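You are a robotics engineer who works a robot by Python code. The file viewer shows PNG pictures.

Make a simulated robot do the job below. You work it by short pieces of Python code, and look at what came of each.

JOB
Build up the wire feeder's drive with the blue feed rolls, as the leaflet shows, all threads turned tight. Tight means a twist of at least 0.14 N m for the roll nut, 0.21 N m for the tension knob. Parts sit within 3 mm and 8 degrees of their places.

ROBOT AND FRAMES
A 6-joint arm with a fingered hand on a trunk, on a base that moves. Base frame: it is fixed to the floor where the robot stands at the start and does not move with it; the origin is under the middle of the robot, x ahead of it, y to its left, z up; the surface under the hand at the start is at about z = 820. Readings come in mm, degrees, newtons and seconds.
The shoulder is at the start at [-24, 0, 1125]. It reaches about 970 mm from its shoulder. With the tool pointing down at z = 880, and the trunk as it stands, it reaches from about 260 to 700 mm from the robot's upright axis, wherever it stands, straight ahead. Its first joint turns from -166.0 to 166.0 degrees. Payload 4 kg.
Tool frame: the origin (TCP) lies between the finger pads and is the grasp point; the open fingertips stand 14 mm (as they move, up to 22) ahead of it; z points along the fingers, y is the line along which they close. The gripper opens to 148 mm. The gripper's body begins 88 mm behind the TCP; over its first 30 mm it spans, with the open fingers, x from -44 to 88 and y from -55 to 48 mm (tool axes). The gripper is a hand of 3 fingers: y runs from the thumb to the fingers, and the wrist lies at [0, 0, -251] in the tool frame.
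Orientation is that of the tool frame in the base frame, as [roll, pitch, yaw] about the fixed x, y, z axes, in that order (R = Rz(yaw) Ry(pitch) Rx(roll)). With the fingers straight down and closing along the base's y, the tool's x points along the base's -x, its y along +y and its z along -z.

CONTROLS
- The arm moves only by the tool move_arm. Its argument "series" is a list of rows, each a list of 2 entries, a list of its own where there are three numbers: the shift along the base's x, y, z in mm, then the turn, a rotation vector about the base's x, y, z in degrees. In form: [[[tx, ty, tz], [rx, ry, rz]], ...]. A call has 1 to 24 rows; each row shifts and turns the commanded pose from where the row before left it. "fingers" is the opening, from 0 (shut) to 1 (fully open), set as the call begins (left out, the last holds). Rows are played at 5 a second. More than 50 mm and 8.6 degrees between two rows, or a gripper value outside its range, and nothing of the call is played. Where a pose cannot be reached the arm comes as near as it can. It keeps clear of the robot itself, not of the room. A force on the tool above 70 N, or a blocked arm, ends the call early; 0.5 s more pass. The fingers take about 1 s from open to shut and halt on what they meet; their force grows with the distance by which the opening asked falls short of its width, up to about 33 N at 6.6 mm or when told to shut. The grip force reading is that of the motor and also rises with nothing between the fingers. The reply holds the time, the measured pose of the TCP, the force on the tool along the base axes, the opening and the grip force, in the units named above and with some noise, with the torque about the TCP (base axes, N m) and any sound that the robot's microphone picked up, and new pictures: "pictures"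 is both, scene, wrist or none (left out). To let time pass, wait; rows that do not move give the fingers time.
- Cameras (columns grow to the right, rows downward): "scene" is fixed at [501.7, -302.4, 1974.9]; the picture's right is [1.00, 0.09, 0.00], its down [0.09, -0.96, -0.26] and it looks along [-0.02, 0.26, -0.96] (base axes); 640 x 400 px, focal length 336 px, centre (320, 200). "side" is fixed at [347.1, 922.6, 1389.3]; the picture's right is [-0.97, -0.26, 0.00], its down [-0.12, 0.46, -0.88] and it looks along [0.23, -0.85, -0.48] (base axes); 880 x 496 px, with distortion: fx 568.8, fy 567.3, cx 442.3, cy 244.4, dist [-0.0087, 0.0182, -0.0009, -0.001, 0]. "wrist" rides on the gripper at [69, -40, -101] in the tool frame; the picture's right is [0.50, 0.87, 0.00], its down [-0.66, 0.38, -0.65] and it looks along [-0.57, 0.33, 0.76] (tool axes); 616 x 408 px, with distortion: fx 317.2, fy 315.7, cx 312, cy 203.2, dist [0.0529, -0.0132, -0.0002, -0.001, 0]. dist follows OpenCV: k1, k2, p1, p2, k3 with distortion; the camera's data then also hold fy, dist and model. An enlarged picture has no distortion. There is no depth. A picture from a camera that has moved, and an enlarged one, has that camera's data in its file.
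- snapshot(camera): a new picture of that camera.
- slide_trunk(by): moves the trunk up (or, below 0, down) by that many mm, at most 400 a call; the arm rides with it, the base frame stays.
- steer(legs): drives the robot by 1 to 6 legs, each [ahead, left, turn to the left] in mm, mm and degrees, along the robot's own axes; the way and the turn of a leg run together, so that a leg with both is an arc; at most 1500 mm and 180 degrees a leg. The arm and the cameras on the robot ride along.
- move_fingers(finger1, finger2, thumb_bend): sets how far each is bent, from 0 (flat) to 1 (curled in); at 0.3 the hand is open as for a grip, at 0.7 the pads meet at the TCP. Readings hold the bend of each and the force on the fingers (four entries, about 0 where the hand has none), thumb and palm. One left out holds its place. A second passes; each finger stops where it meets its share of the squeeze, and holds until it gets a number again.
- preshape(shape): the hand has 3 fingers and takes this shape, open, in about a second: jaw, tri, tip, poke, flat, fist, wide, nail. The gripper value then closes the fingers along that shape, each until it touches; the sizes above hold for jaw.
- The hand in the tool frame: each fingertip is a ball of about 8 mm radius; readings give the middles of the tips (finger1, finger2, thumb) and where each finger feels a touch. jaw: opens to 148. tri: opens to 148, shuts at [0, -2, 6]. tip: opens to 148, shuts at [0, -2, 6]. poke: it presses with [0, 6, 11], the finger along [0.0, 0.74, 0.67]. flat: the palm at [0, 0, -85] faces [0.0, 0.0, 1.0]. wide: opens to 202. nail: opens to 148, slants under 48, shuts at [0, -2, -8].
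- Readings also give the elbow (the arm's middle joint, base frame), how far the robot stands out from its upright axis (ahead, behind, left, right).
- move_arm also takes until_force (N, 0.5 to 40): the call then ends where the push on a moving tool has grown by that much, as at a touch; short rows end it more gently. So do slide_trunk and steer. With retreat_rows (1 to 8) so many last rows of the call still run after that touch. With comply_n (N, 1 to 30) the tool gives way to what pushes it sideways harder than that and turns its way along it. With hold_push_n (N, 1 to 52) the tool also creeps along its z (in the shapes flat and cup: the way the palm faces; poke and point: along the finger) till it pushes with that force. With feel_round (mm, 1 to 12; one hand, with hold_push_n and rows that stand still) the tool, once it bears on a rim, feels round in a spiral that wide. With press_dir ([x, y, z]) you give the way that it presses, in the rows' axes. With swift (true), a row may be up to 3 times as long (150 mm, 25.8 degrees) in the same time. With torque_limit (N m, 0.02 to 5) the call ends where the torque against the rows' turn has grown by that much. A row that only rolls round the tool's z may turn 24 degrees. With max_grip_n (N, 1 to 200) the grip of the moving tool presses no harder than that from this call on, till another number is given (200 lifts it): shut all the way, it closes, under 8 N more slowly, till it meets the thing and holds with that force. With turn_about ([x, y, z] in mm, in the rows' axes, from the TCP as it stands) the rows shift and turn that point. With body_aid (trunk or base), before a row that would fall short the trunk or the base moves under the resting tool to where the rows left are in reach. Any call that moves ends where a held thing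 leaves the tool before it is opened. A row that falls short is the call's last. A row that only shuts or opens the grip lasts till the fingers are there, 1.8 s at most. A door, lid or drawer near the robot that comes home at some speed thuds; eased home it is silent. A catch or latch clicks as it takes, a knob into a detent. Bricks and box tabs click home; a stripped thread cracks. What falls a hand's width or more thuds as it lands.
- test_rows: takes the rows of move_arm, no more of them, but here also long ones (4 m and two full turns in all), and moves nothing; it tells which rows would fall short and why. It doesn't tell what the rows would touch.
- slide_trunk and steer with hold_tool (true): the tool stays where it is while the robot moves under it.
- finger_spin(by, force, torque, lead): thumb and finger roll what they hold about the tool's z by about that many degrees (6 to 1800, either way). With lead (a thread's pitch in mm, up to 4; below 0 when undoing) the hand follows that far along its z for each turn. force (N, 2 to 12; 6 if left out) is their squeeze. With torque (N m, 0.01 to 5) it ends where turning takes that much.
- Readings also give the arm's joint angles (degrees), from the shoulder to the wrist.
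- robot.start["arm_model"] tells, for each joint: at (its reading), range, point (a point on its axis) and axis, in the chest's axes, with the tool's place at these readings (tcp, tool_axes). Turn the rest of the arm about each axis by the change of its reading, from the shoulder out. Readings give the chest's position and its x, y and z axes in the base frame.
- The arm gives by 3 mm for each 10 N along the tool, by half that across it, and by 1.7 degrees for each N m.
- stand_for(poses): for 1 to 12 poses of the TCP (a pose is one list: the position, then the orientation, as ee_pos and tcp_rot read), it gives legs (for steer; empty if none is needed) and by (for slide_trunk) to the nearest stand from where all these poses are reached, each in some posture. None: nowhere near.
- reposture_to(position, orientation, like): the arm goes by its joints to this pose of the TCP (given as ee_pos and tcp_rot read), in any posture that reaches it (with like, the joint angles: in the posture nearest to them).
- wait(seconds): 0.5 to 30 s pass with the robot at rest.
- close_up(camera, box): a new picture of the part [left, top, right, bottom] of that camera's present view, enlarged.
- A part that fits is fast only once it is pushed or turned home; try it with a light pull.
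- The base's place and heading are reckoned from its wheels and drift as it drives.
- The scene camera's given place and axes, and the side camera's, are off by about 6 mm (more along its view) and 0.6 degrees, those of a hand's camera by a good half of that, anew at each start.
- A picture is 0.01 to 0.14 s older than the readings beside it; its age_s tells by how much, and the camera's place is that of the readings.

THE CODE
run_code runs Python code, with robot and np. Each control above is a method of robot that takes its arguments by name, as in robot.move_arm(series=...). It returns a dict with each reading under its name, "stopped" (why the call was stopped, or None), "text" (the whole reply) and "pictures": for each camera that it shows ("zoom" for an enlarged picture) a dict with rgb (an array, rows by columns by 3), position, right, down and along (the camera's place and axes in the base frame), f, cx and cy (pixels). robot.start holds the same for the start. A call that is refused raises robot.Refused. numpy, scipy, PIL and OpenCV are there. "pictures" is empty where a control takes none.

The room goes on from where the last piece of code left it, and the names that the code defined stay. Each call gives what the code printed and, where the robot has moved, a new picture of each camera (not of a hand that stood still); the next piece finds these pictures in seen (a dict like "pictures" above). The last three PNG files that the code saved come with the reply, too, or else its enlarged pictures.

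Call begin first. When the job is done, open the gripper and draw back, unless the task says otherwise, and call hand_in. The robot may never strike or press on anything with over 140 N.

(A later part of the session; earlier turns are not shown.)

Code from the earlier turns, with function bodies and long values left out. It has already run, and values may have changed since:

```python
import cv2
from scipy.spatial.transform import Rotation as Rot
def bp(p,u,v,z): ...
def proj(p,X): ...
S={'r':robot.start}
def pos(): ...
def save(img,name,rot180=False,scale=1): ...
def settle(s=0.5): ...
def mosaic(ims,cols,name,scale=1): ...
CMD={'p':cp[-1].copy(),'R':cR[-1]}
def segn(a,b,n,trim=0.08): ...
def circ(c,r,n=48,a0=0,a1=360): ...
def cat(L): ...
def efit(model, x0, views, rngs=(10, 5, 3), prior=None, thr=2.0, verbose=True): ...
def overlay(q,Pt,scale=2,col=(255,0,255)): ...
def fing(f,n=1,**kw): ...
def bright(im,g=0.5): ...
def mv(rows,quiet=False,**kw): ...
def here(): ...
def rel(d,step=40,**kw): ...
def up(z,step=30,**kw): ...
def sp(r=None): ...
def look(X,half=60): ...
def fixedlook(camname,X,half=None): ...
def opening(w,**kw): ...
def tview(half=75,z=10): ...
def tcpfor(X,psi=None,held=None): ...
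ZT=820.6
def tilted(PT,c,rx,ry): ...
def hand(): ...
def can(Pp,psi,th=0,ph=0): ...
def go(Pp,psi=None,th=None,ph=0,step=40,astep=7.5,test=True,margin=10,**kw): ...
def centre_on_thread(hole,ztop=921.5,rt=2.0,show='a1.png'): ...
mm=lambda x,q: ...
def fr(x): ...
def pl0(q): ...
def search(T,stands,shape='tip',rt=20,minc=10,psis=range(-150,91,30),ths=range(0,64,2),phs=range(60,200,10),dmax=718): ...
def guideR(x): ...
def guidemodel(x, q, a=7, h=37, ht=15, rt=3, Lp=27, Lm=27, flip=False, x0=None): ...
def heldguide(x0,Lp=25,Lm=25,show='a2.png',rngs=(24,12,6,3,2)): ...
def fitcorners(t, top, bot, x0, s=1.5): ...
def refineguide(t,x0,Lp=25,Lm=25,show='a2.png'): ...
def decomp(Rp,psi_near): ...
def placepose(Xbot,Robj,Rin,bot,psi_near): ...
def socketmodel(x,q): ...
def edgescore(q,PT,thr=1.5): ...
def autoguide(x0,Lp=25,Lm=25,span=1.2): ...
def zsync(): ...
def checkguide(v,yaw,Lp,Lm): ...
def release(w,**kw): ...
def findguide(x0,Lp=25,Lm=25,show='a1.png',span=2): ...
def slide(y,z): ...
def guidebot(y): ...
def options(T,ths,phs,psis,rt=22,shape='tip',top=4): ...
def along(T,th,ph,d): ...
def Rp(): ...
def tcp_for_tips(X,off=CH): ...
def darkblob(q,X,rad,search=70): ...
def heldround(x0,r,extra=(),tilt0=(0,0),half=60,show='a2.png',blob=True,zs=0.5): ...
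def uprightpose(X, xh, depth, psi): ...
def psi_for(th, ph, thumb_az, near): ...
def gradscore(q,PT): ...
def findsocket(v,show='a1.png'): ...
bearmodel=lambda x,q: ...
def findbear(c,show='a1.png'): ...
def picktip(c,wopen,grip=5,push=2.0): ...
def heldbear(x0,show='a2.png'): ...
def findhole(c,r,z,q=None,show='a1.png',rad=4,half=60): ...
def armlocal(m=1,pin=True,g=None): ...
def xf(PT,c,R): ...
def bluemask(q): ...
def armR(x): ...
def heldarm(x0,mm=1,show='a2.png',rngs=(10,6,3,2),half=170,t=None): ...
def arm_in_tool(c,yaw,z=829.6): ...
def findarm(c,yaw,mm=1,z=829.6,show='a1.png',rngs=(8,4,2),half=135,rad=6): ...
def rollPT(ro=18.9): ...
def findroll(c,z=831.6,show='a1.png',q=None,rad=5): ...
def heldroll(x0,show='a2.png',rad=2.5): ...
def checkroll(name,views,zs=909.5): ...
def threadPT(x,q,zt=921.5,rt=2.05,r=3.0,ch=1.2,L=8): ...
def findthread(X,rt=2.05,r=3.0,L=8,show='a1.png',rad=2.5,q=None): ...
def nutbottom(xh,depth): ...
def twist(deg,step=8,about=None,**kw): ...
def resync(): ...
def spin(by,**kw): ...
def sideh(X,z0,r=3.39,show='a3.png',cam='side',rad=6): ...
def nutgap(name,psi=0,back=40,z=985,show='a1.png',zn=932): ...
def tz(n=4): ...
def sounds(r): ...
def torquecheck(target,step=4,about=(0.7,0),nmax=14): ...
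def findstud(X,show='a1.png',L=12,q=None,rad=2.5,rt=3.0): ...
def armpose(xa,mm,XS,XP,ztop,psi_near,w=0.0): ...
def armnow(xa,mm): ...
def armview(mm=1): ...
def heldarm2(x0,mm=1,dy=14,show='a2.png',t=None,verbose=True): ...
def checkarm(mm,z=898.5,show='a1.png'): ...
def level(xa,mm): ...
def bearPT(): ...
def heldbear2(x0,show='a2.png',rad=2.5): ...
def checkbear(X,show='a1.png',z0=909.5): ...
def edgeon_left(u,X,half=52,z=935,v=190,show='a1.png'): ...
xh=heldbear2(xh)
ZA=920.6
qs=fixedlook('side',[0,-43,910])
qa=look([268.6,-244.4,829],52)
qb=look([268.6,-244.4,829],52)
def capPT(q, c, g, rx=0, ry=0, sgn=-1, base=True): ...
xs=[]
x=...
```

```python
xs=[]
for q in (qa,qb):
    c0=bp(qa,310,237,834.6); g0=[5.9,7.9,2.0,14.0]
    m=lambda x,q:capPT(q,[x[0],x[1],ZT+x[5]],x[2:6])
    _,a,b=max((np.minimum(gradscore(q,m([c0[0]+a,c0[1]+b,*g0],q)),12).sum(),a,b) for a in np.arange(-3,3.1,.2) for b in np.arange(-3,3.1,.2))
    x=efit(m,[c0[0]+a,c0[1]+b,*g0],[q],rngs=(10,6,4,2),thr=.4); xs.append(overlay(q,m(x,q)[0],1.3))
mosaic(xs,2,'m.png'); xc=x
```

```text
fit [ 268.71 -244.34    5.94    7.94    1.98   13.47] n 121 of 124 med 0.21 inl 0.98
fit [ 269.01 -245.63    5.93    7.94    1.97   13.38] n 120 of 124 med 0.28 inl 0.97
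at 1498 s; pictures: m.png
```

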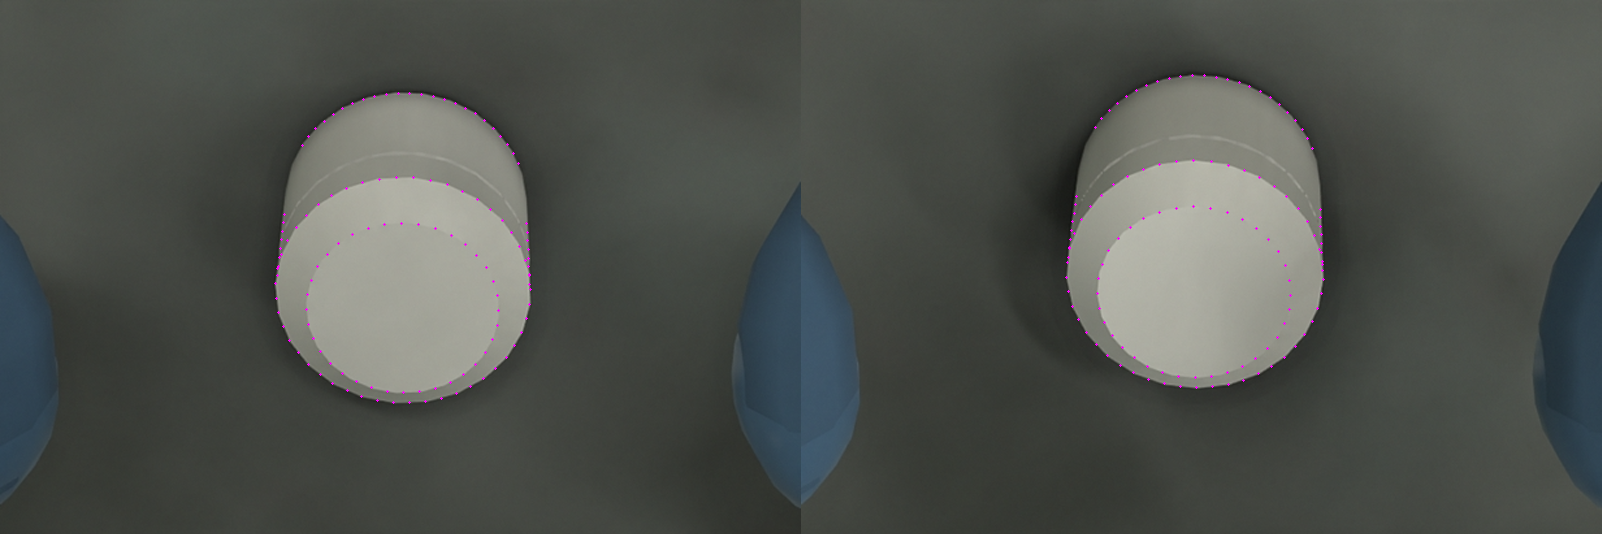

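```python
CG=(5.95,7.95,2.0,13.5)
def findcap(c,show='a1.png',zt=ZT+13.5,rad=3):
    q=look([c[0],c[1],zt-5],52); m=lambda x,q:capPT(q,[x[0],x[1],zt],CG)
    _,a,b=max((np.minimum(gradscore(q,m([c[0]+a,c[1]+b],q)),12).sum(),a,b) for a in np.arange(-rad,rad+.1,.2) for b in np.arange(-rad,rad+.1,.2))
    x=efit(m,[c[0]+a,c[1]+b],[q],rngs=(6,4,2),thr=.4)
    if show: save(overlay(q,m(x,q)[0],1),show)
    return x
def heldcap(x0,show='a2.png',rad=2.5):
    t=tview(52,z=x0[2]+3); t['mask']=bluemask(t); t0=list(x0[3:5]) if len(x0)>3 else [0,0]
    m=lambda x,q:capPT(q,x[:3],CG,x[3],x[4],sgn=1,base=True)
    _,a,b=max((np.minimum(gradscore(t,capPT(t,[x0[0]+a,x0[1]+b,x0[2]],CG,*t0,sgn=1,base=False)),12).sum(),a,b) for a in np.arange(-rad,rad+.1,.2) for b in np.arange(-rad,rad+.1,.2))
    x=efit(m,[x0[0]+a,x0[1]+b,x0[2],*t0],[t],rngs=(8,4,2),prior=[9,9,.5,9,9],thr=0.4)
    if show: save(overlay(t,m(x,t)[0],1.3),show)
    return x
go([268.8,-245,866],psi=15,step=20,astep=8); settle()
C1=findcap([268.8,-244.6])
picktip(C1,28,grip=6,push=2.0); sp()
xh=heldcap([0.6,-0.6,1.5],show='a1.png'); settle(1.5); xh=heldcap(xh); hand()
```

```text
fit [ 268.86 -245.03] n 123 of 124 med 0.25 inl 0.99
t 1506.5 P [ 270.7 -243.8  835.9] cmd [ 269.9 -243.9  835.9] F [ 0.1  0.2 -0.2] T [0.01 0.   0.02] w 27.5 gf 0.0 stop None []
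t 1509.0 P [ 270.1 -243.4  835.2] cmd [ 269.9 -243.9  835.2] F [ 0.6 -0.6  2.3] T [0.02 0.01 0.02] w 13.7 gf 5.7 stop None []
w 13.7 gf 5.7 ff [5.5, 5.8, 0.0, 0.0, 4.9, 0.1] r [14.  14.9 12.4] z [4.9 4.9 4.2] touch [[6.7, 4.9, 4.8], [-6.8, 5.6, 5.4], [-0.6, -6.6, 5.1]] F [0.5, -0.7, 2.3]
w 13.8 gf 5.6 ff [5.2, 5.5, 0.0, 0.0, 4.0, 0.0] r [13.5 14.9 12.4] z [5.1 4.9 4.2] touch [[6.0, 6.6, 4.8], [-7.0, 6.2, 5.0], [-0.3, -5.7, 5.4]] F [-0.5, -0.3, -0.7]
t 1511.1 P [ 271.  -243.7  841.9] cmd [ 270.3 -243.8  842.3] F [-0.4 -0.4 -0.7] T [-0.03  0.02  0.01] w 13.8 gf 5.6 stop None []
fit [0.63 1.44 0.95 0.15 0.  ] n 64 of 124 med 0.2 inl 0.97
fit [0.64 1.46 0.92 0.1  0.15] n 64 of 124 med 0.23 inl 0.95
w 13.8 gf 5.9 ff [5.4, 5.7, 0.1, 0.1, 3.9, 0.0] r [13.5 14.9 12.4] z [5.1 4.9 4.2] touch [[7.2, 5.7, 5.2], [-6.7, 5.9, 4.8], [0.7, -6.8, 5.2]] F [-0.4, -0.6, 0.2]
at 1513 s; pictures: scene, wrist, side, a1.png, a2.png
```

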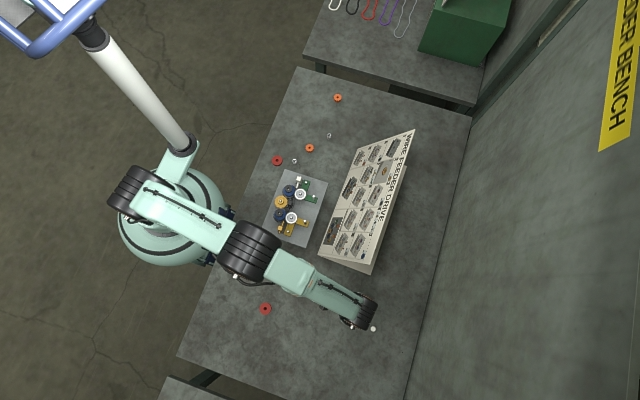

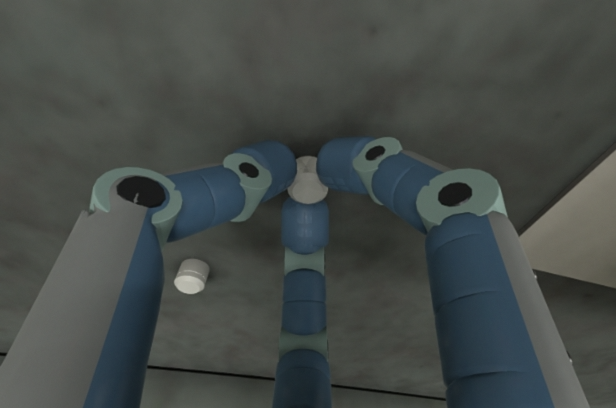

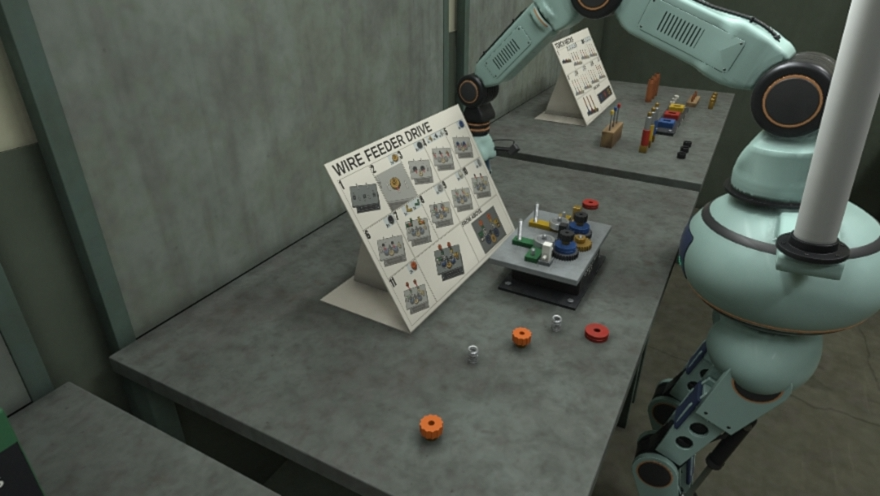

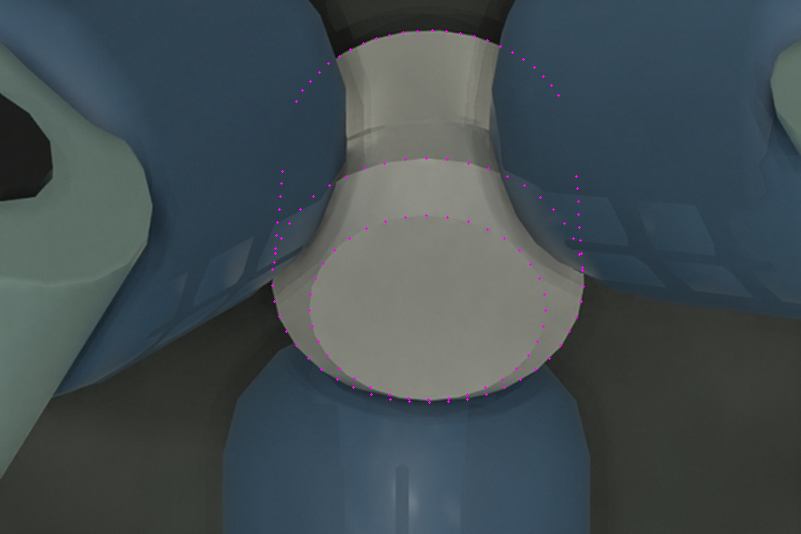

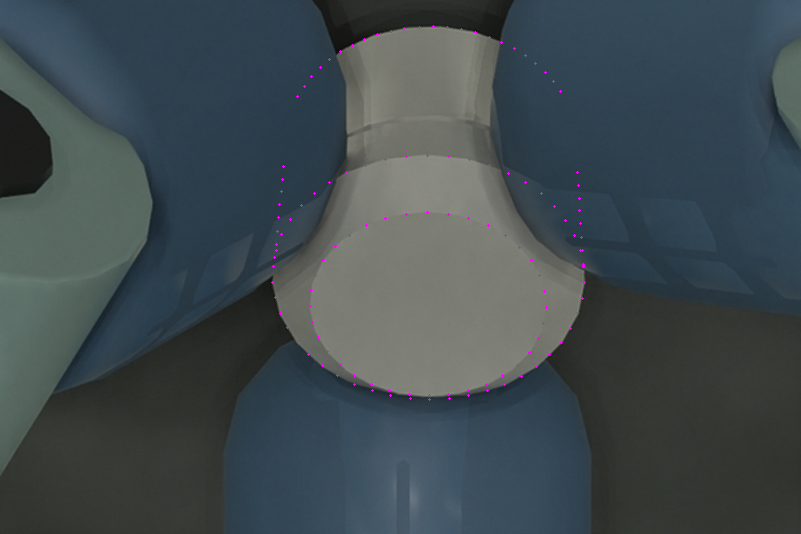

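```python
def sidecrop(X,show='a3.png'):
    q=fixedlook('side',X); uv=proj(q,X)[0].astype(int); save(cv2.resize(bright(q['rgb'][uv[1]-110:uv[1]+110,uv[0]-140:uv[0]+140],.85),None,fx=3.5,fy=3.5,interpolation=cv2.INTER_CUBIC),show); return q
rel([-15,-10,45],step=20); go([30,-210,980],step=45,test=False)
go(tcpfor([-4,44.3,975],held=xh),step=45,test=False); up(962,step=7); settle()
XAL=findstud([-4,44.3,ZA],rt=2.8,L=6,show='a1.png')
xh=heldcap(xh); b=nutbottom(xh,13.5); print(b)
T=tcpfor([XAL[0],XAL[1],ZA+5+b[2]],held=b); go(T,step=8,test=False); settle(); sp()
q=sidecrop([XAL[0],XAL[1],925])
```

```text
fit [-4.52 42.95] n 55 of 66 med 0.37 inl 0.91
fit [ 0.22  1.54  1.04  0.8  -0.27] n 63 of 124 med 0.18 inl 0.98
[ 0.15  1.36 14.54]
t 1519.9 P [ -4.   41.4 941.6] cmd [ -4.5  41.5 940.5] F [-1.1 -0.5  0.2] T [-0.01 -0.01  0.  ] w 13.7 gf 6.2 stop None []
at 1520 s; pictures: scene, wrist, side, a1.png, a2.png, a3.png
```

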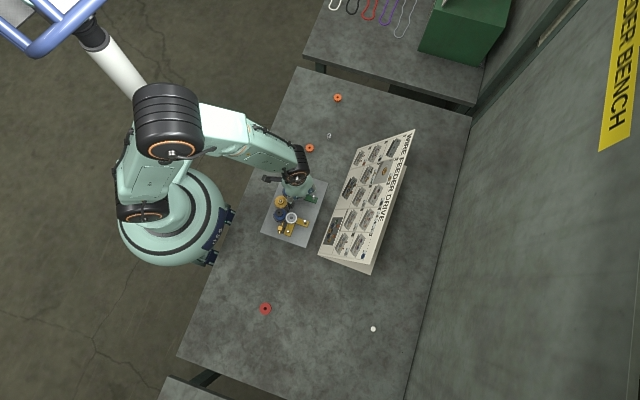

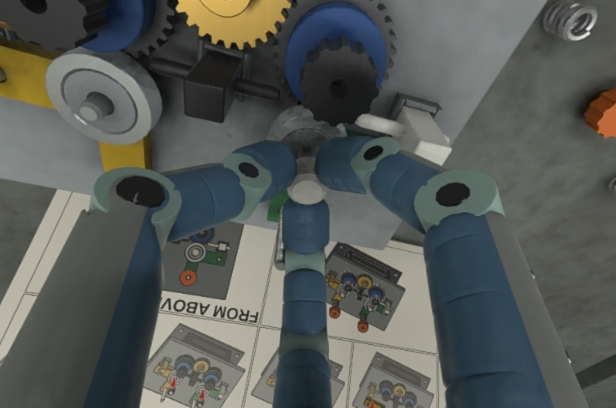

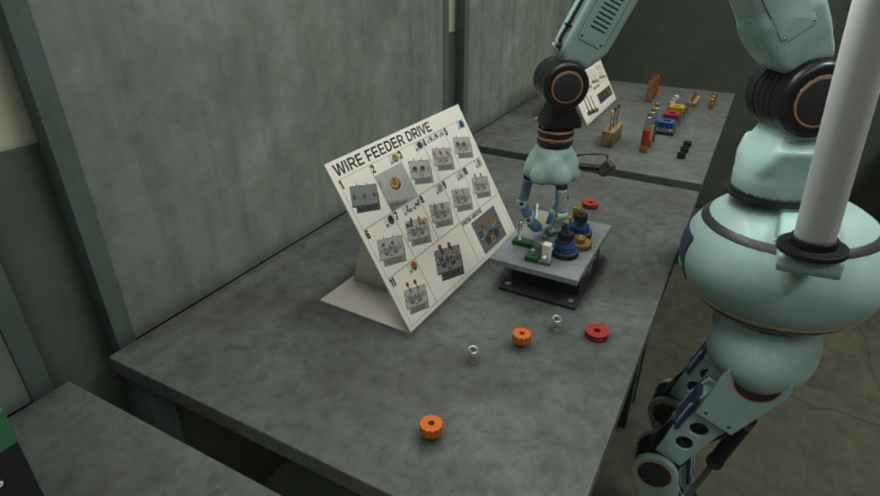

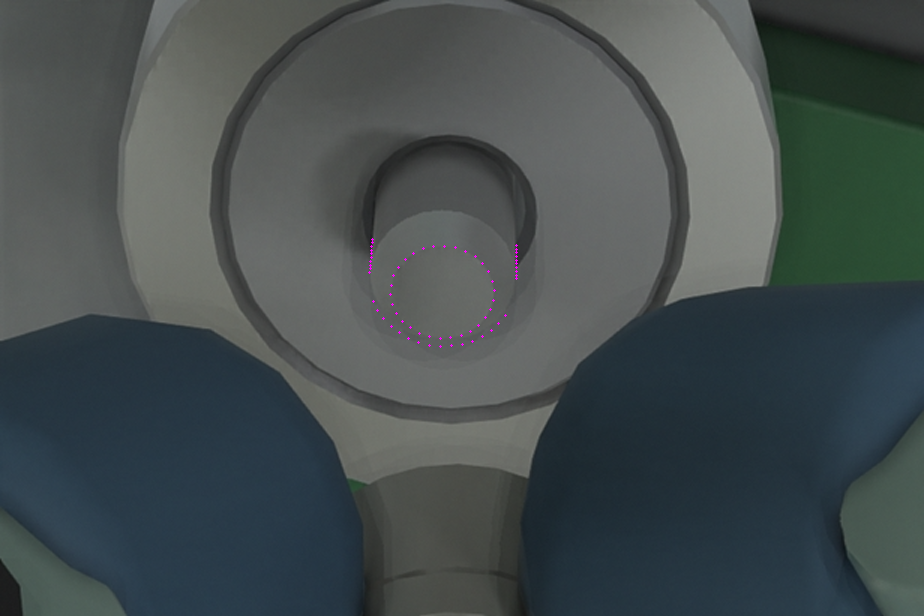

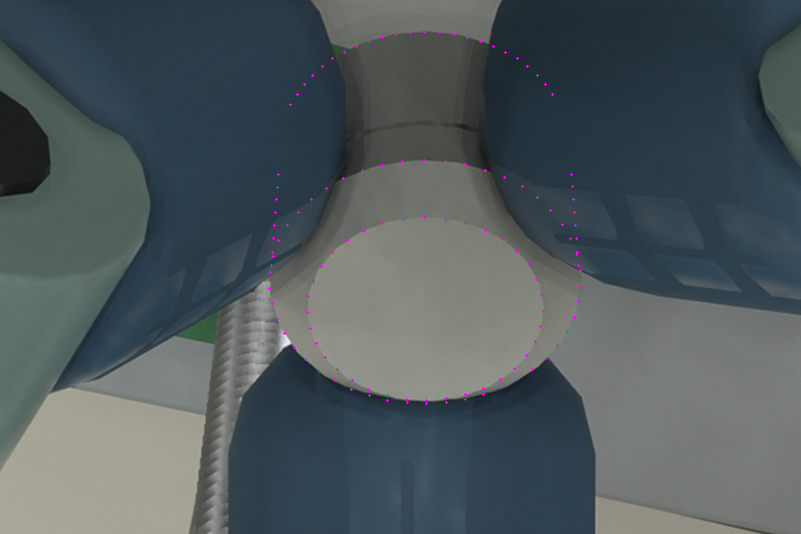

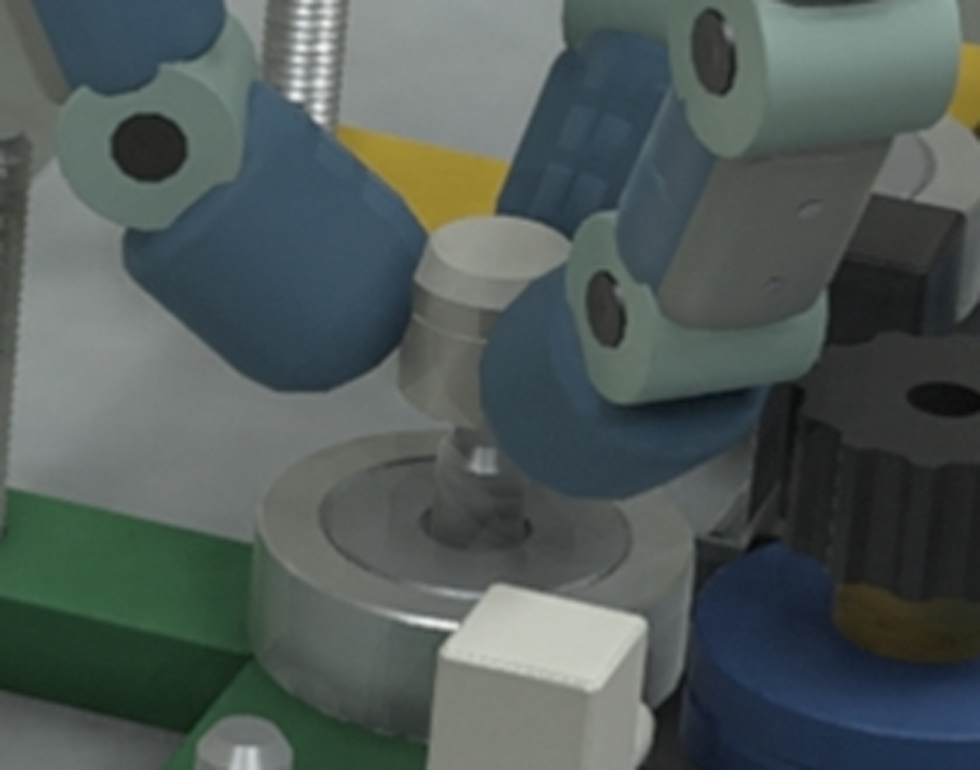

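```python
r=rel([0,0,-14],step=0.8,until_force=3.5); sp(); print(sounds(r)); settle(); sp(); hand(); zsync()
xh=heldcap(xh); q=sidecrop([XAL[0],XAL[1],920])
```

```text
t 1523.7 P [ -5.8  42.2 926.7] cmd [ -4.8  41.6 926.5] F [-0.2  1.2  1.8] T [-0.01 -0.   -0.01] w 14.1 gf 5.4 stop None []
[]
t 1524.2 P [ -5.9  42.1 926.7] cmd [ -4.8  41.6 926.5] F [0.9 0.5 2.2] T [0.03 0.01 0.01] w 14.1 gf 5.9 stop None []
w 14.1 gf 5.9 ff [5.9, 6.4, 0.1, 0.0, 3.8, 0.0] r [13.7 15.7 12.4] z [4.6 5.9 4.2] touch [[7.4, 5.0, 6.2], [-7.0, 6.3, 4.6], [-1.3, -6.2, 5.0]] F [1.0, 0.3, 2.2]
fit [ 0.23  1.43  0.63 -0.   -0.35] n 63 of 124 med 0.18 inl 0.98
at 1524 s; pictures: scene, wrist, side, a2.png, a3.png
```

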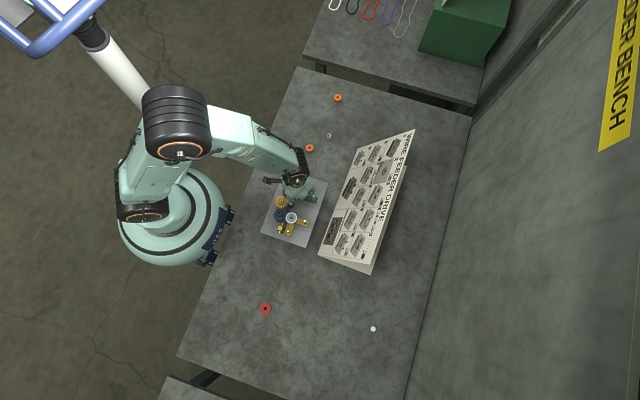

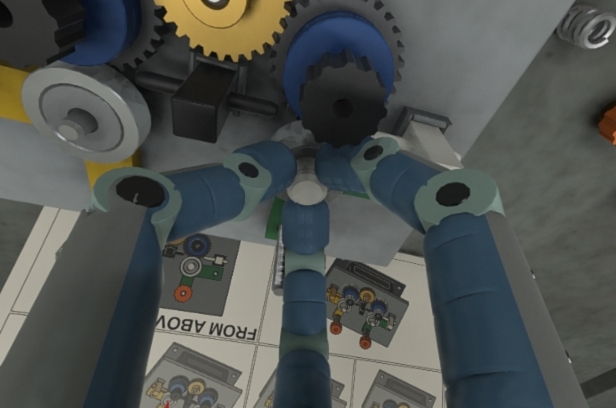

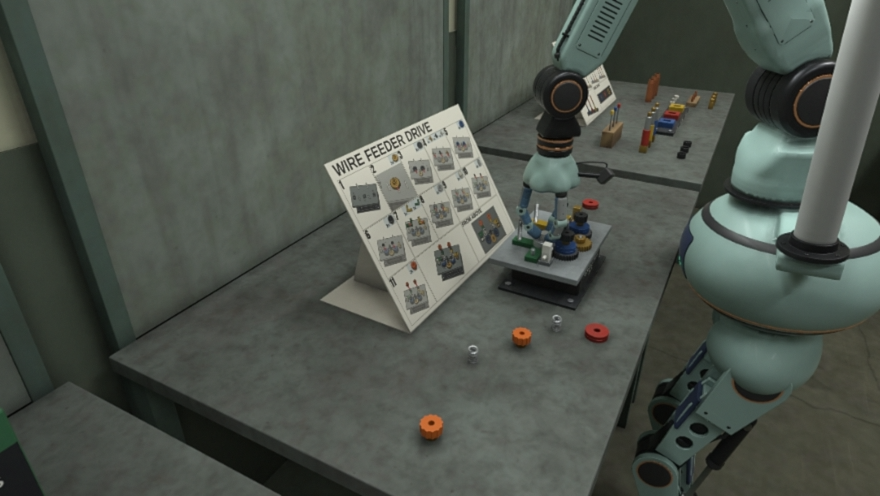

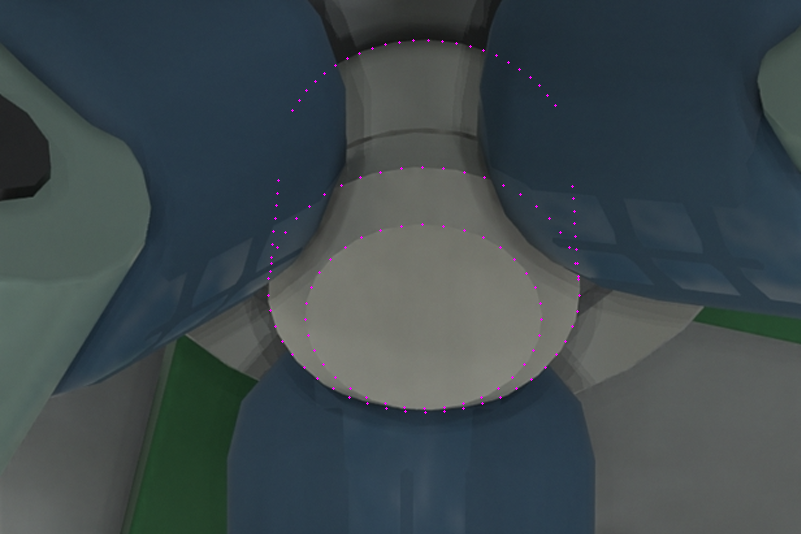

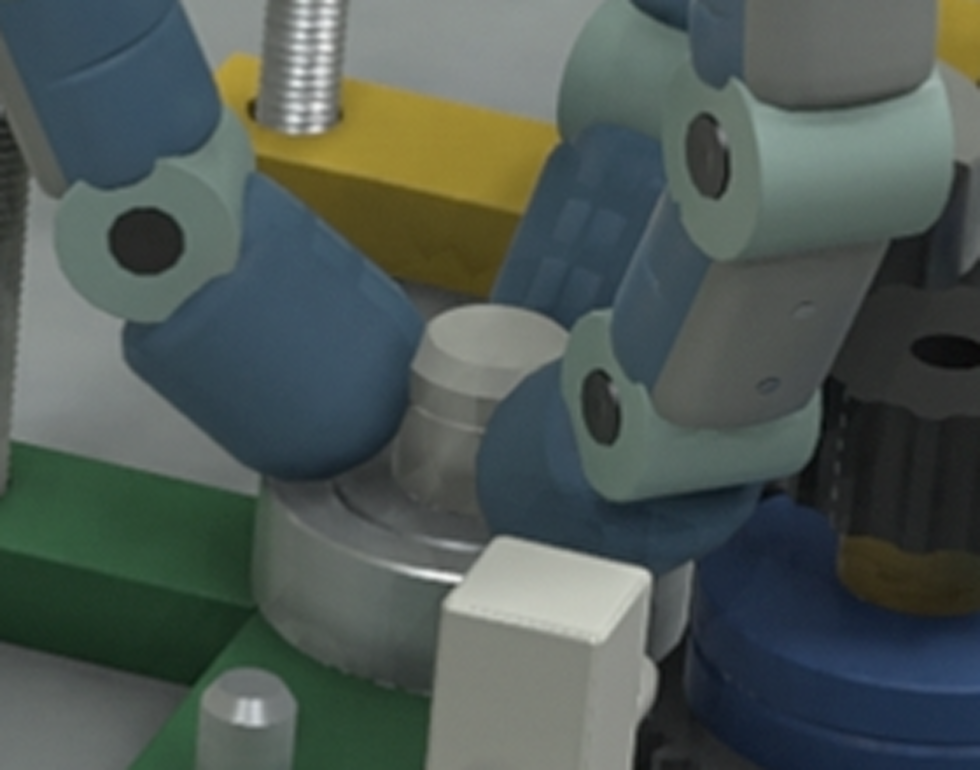

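```python
Xcap=here()+Rp().apply([xh[0],xh[1],0]); print(Xcap)
release(20); up(955,step=8); settle()
c=findcap(Xcap[:2],zt=925.5,show='a1.png')
fing(0,n=5,max_grip_n=20); settle(); hand(); ft=np.array(S['r']['fingertips']); off=ft[:,:2].mean(0); print(off)
go(tcpfor([Xcap[0],Xcap[1],945],held=off+[0.4,0]),step=6,test=False); settle()
r=rel([0,0,-10],step=0.6,until_force=3); sp(); print(sounds(r)); zsync()
for f in (5,9,14,20):
    r=mv([[[0,0,0],[0,0,0]]]*5,hold_push_n=f); sp(); print(sounds(r))
hand(); q=sidecrop([XAL[0],XAL[1],920])
```

```text
[ -4.64  43.09 926.7 ]
t 1525.6 P [ -6.   42.1 926.4] cmd [ -6.   42.1 926.4] F [-0.4  0.   2.3] T [ 0.01  0.01 -0.03] w 19.9 gf 0.1 stop None []
fit [-4.17 43.77] n 118 of 124 med 0.34 inl 0.92
w 0.0 gf 20.2 ff [0.0, 0.1, 0.0, 0.0, 0.0, 0.0] r [7.8 6.9 4.8] z [5.9 6.9 6.5] touch None F [-1.1, 0.4, 0.8]
[0.5  1.53]
STOPPED stopped in row 8: the force on the tool changed by as much as was asked; the commanded pose now lies on the row's line, as far along as the tool got []
t 1533.5 P [ -2.4  40.6 942.3] cmd [ -3.4  41.8 942.3] F [0.1 0.2 1.3] T [0.02 0.04 0.  ] w 0.0 gf 20.0 stop stopped in row 8: the force on the tool changed by as much as was asked; the commanded pose now lies on the row's line, as far along as the tool got ['heard: snap']
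['heard: snap']
t 1534.7 P [ -2.3  40.6 942. ] cmd [ -3.4  41.8 942. ] F [-0.4 -0.6  4.6] T [-0.01 -0.02  0.03] w 0.0 gf 20.0 stop None []
[]
t 1536.0 P [ -2.6  41.2 942.8] cmd [ -3.4  41.8 942.8] F [-0.6  0.1 11.2] T [-0.01 -0.05 -0.02] w 0.0 gf 20.2 stop None []
[]
t 1537.2 P [ -2.5  41.4 942.6] cmd [ -3.4  41.8 942.6] F [-0.4  1.1 13.7] T [ 0.06 -0.04  0.01] w 0.0 gf 20.0 stop None []
[]
t 1538.4 P [ -2.4  41.5 942.4] cmd [ -3.4  41.8 942.4] F [-0.6 -0.2 19.4] T [ 0.01 -0.02  0.03] w 0.0 gf 19.9 stop None []
[]
w 0.0 gf 19.9 ff [0.1, 0.0, 0.1, 0.0, 0.0, 0.1] r [6.7 5.7 4.8] z [5.9 6.  6.5] touch None F [-0.6, -0.1, 19.4]
at 1538 s; pictures: scene, wrist, side, a1.png, a3.png
```

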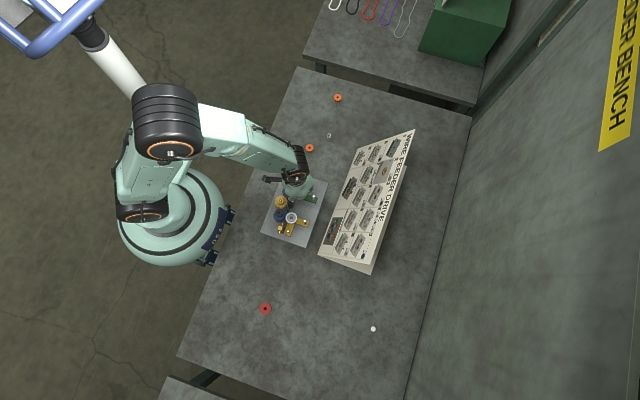

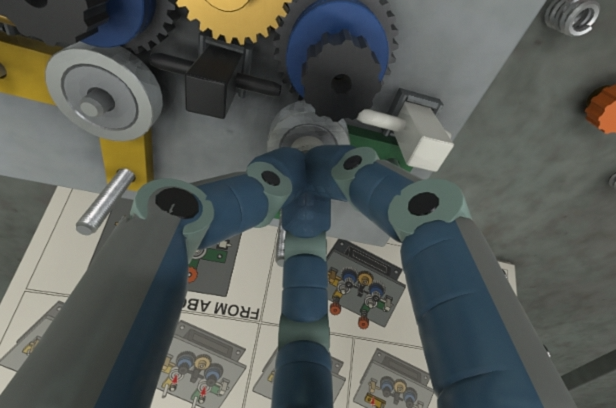

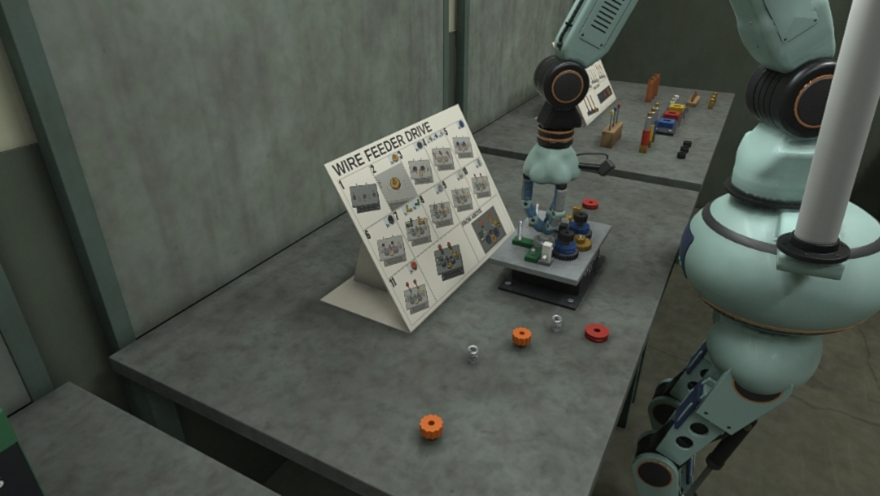

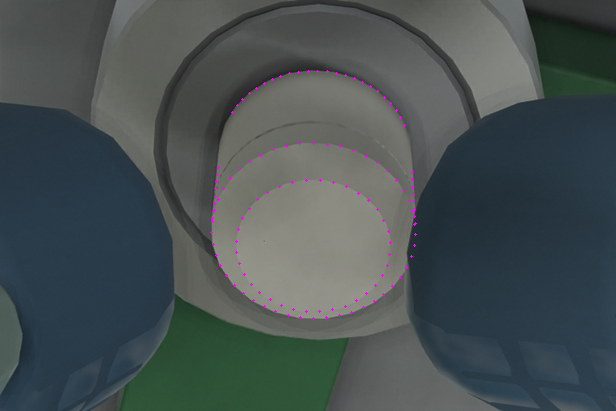

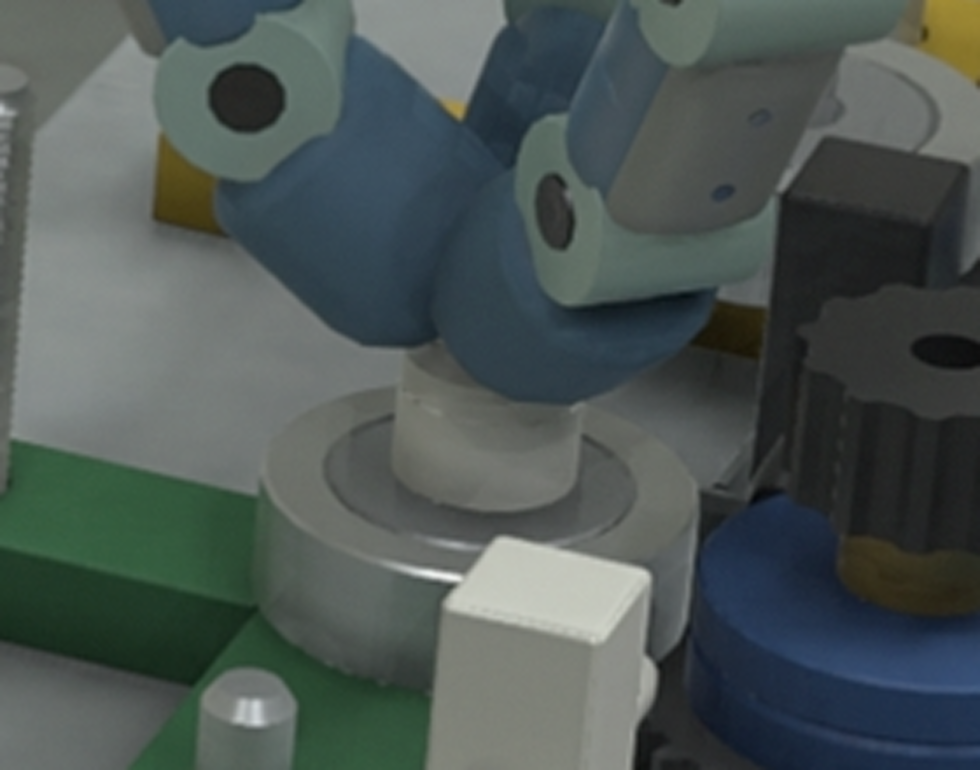

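```python
CMD['p']=pos(); rel([0,0,8],step=2); settle(); resync(); up(1000,step=15); opening(28,max_grip_n=6)
go([100,-240,1000],psi=15,th=0,step=45); go([335,-280,910],step=45)
print(can([357.3,-285.9,866],15),can([358.3,-285,835],15))
go([357,-286,866],step=20); settle(); sp()
C2=findcap([357.3,-285.9])
```

```text
every row is in reach every row is in reach
t 1547.4 P [ 355.7 -286.   866.4] cmd [ 356.5 -285.9  866.1] F [ 0.2  0.9 -0.8] T [-0.02  0.01  0.  ] w 27.7 gf 0.1 stop None []
fit [ 358.1  -286.64] n 122 of 124 med 0.36 inl 0.95
at 1547 s; pictures: scene, wrist, side, a1.png
```

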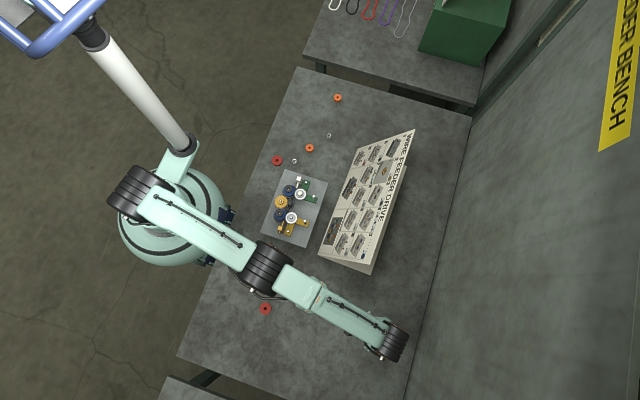

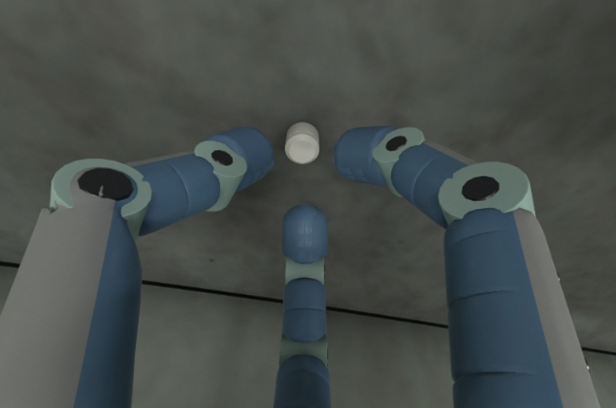

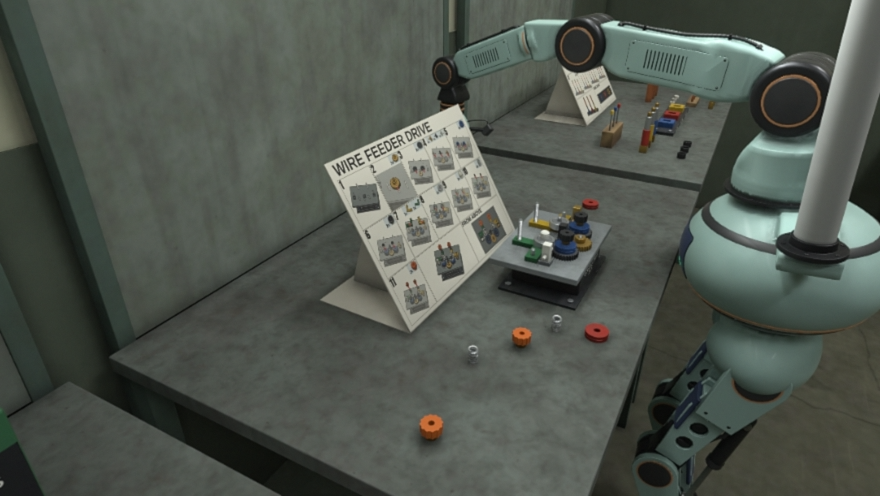

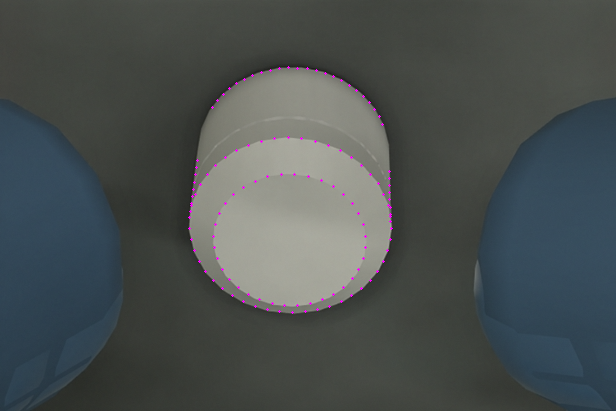

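```python
picktip(C2,28,grip=6,push=2.0); sp()
xh=heldcap([0.6,0.2,1.2],show='a1.png'); settle(1); xh=heldcap(xh); hand()
assert np.hypot(*xh[3:5])<2.5 and abs(xh[2]-1)<1.5
rel([-25,-5,45],step=20); go([30,-210,980],step=45,test=False)
go(tcpfor([-4.3,-42.5,975],held=xh),step=45,test=False); up(962,step=7); settle()
XAR=findstud([-4.3,-42.5,ZA],rt=2.8,L=6,show='a1.png')
xh=heldcap(xh); b=nutbottom(xh,13.5); print(b)
T=tcpfor([XAR[0],XAR[1],ZA+5+b[2]],held=b); go(T,step=8,test=False); settle(); sp()
q=sidecrop([XAR[0],XAR[1],925])
```

```text
t 1552.9 P [ 359.2 -283.8  835.9] cmd [ 359.  -285.7  836.5] F [ 0.3 -0.4 -0.4] T [-0.01  0.03  0.  ] w 27.8 gf 0.1 stop None []
t 1555.5 P [ 359.2 -284.3  836.1] cmd [ 359.  -285.7  836.1] F [-0.2 -0.7  2. ] T [ 0.04 -0.01  0.03] w 10.4 gf 6.3 stop None []
w 10.4 gf 6.3 ff [5.4, 5.6, 0.1, 0.0, 5.4, 0.0] r [14.4 14.  12.2] z [5.9 5.4 6.3] touch [[7.8, 5.5, 6.2], [-6.2, 5.6, 6.3], [0.7, -6.3, 5.9]] F [-0.3, -0.6, 2.0]
w 10.4 gf 6.1 ff [5.2, 5.3, 0.1, 0.1, 5.2, 0.0] r [14.4 14.  12.2] z [5.9 5.4 6.3] touch [[8.2, 4.4, 6.2], [-6.9, 5.0, 6.1], [-0.1, -6.9, 5.7]] F [-0.1, 1.0, 0.1]
t 1557.6 P [ 360.6 -285.9  842.6] cmd [ 359.7 -285.8  843. ] F [-0.3  0.9  0.1] T [-0.01  0.02  0.  ] w 10.4 gf 6.1 stop None []
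fit [1.26 1.68 2.28 1.62 1.14] n 59 of 124 med 0.14 inl 0.98
fit [1.24 1.68 2.3  1.62 1.13] n 58 of 124 med 0.15 inl 1.0
w 10.4 gf 5.9 ff [5.3, 5.3, 0.1, 0.0, 5.2, 0.1] r [14.4 14.  12.2] z [5.9 5.4 6.3] touch [[8.2, 5.3, 6.0], [-6.9, 4.9, 5.3], [-0.3, -6.7, 5.9]] F [0.2, -0.1, -0.2]
fit [ -4.21 -41.76] n 53 of 66 med 0.31 inl 1.0
fit [ 1.    1.39  2.16 -1.11  1.35] n 59 of 124 med 0.12 inl 1.0
[ 1.32  1.65 15.65]
t 1565.8 P [ -4.1 -43.  940.9] cmd [ -3.5 -43.5 941.1] F [ 0.5 -0.1 -0.1] T [-0.03  0.02  0.04] w 12.2 gf 6.3 stop None []
at 1566 s; pictures: scene, wrist, side, a1.png, a2.png, a3.png
```

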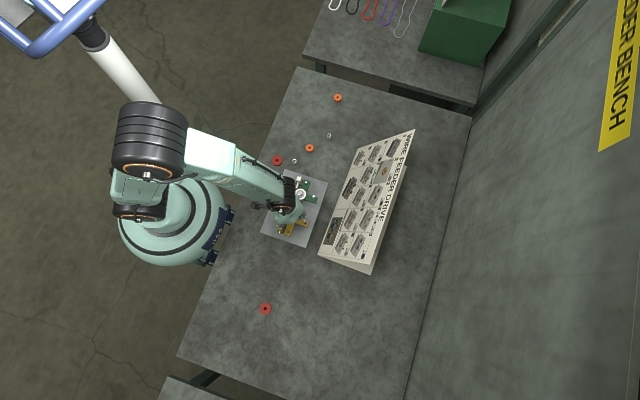

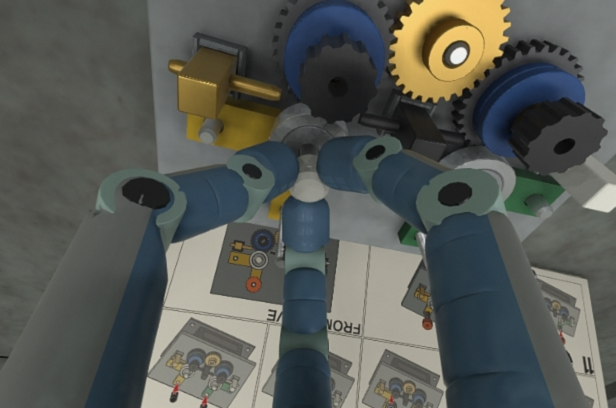

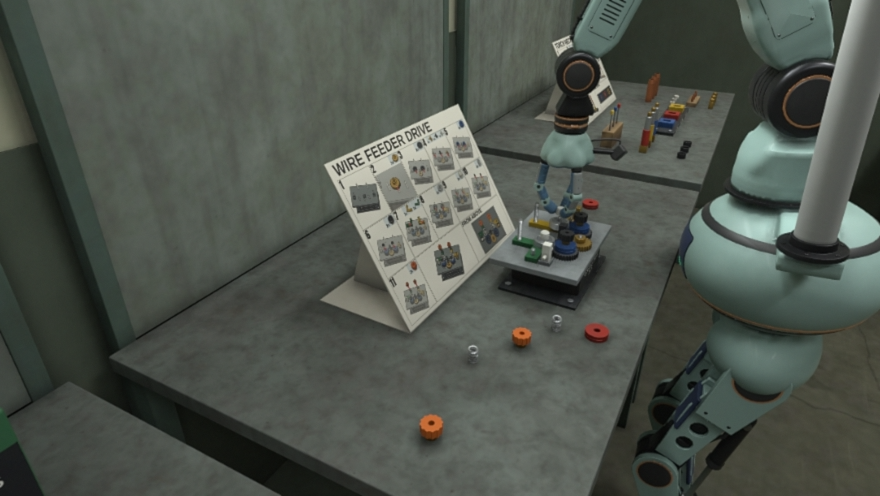

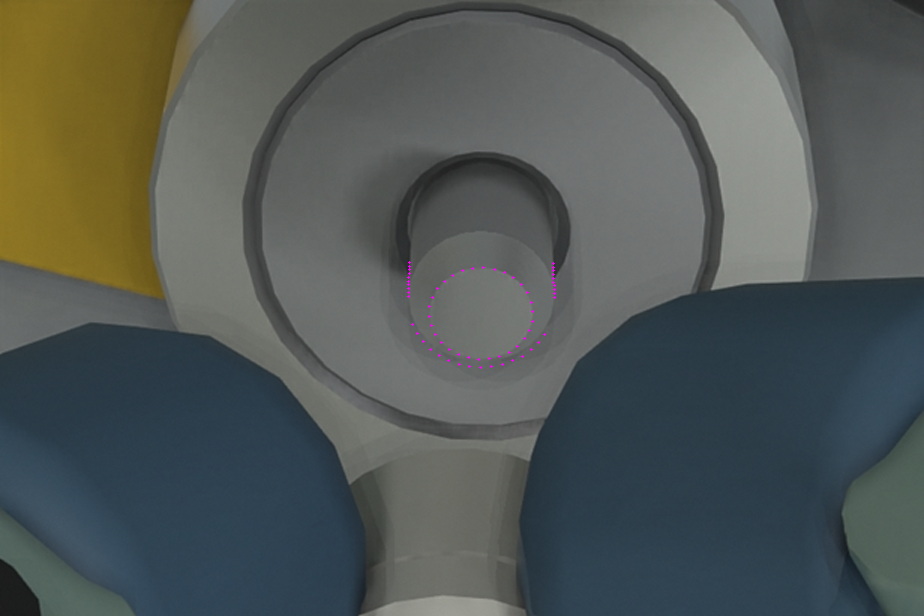

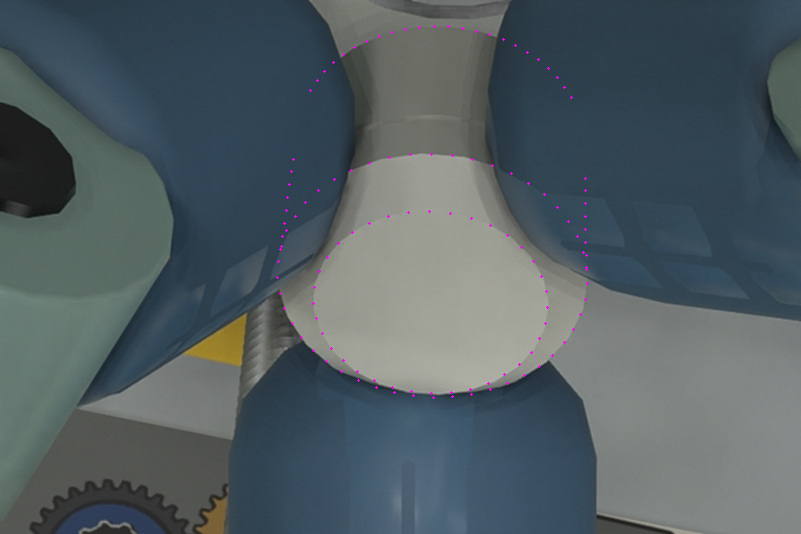

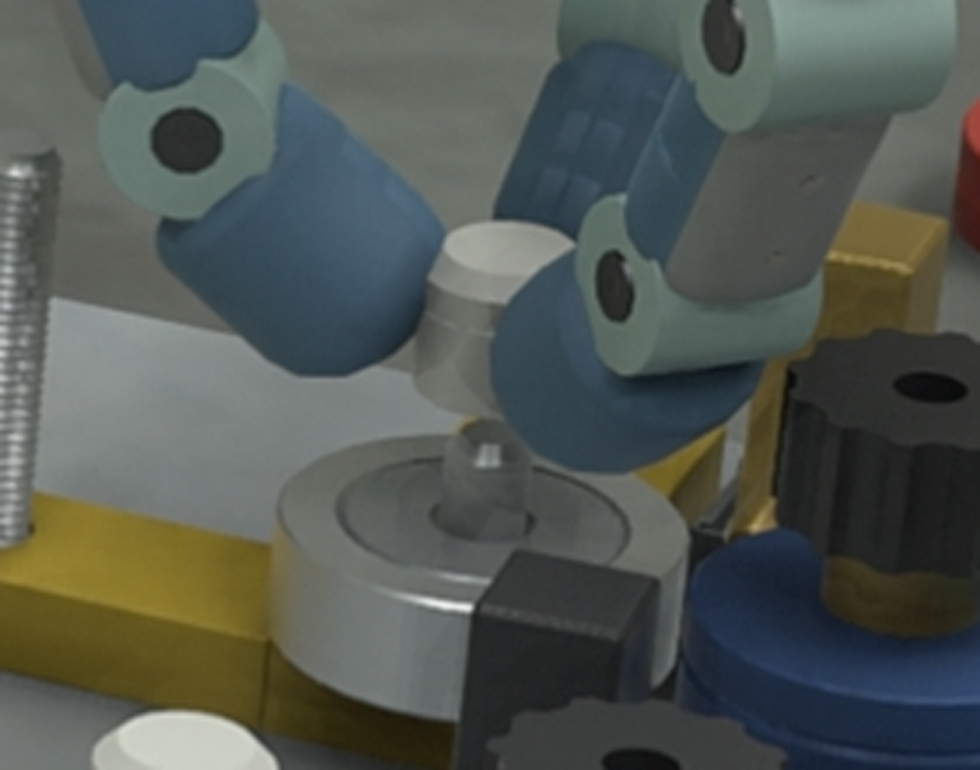

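```python
rel([0.4,0.2,0])
r=rel([0,0,-14],step=0.8,until_force=3.5); sp(); print(sounds(r)); settle(); sp(); hand(); zsync()
xh=heldcap(xh); q=sidecrop([XAR[0],XAR[1],920])
if here()[2]-xh[2]<928:
    Xcap=here()+Rp().apply([xh[0],xh[1],0]); print(Xcap)
    release(20); up(955,step=8); settle()
    fing(0,n=5,max_grip_n=20); settle(); ft=np.array(S['r']['fingertips']); off=ft[:,:2].mean(0)
    go(tcpfor([Xcap[0],Xcap[1],946],held=off+[0.4,0]),step=6,test=False); settle()
    r=rel([0,0,-10],step=0.6,until_force=3); sp(); print(sounds(r)); zsync()
    for f in (6,12):
        r=mv([[[0,0,0],[0,0,0]]]*5,hold_push_n=f); sp(); print(sounds(r))
    q=sidecrop([XAR[0],XAR[1],920],show='a1.png')
```

```text
t 1570.2 P [ -3.5 -44.5 927.9] cmd [ -3.1 -43.3 927.1] F [ 0.4 -0.9  2.6] T [-0.01  0.01  0.03] w 10.5 gf 6.1 stop None ['heard: snap']
['heard: snap']
t 1570.7 P [ -3.7 -44.5 928.3] cmd [ -3.1 -43.3 927.1] F [ 0.1 -0.4  3.4] T [ 0.02  0.01 -0.01] w 10.6 gf 6.0 stop None []
w 10.6 gf 6.0 ff [6.0, 6.0, 0.0, 0.0, 5.6, 0.0] r [14.8 14.5 11.4] z [6.8 4.3 6.2] touch [[6.8, 4.5, 5.8], [-6.9, 5.0, 6.0], [0.1, -6.0, 6.8]] F [0.0, -0.4, 3.4]
fit [0.88 1.95 1.55 0.06 0.14] n 61 of 124 med 0.19 inl 0.97
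[ -3.48 -41.18 928.3 ]
t 1572.3 P [ -2.9 -44.4 927.3] cmd [ -2.9 -44.4 927.3] F [-0.6 -0.5 -0.1] T [-0.01 -0.01  0.02] w 20.2 gf 0.1 stop None []
STOPPED stopped in row 10: the force on the tool changed by as much as was asked; the commanded pose now lies on the row's line, as far along as the tool got []
t 1580.0 P [ -3.6 -42.5 941.9] cmd [ -3.4 -42.1 941.9] F [-0.6 -0.6  1.1] T [-0.    0.02  0.02] w 0.0 gf 19.9 stop stopped in row 10: the force on the tool changed by as much as was asked; the commanded pose now lies on the row's line, as far along as the tool got []
[]
t 1581.1 P [ -3.8 -42.3 941.5] cmd [ -3.4 -42.1 941.5] F [-0.6  0.5  5.2] T [ 0.01  0.01 -0.01] w 0.0 gf 19.8 stop None []
[]
t 1582.3 P [ -5.5 -41.8 940.7] cmd [ -3.4 -42.1 940.7] F [-0.6  0.2 10.6] T [ 0.   -0.01  0.03] w 0.0 gf 20.2 stop None []
[]
at 1582 s; pictures: scene, wrist, side, a2.png, a3.png, a1.png
```

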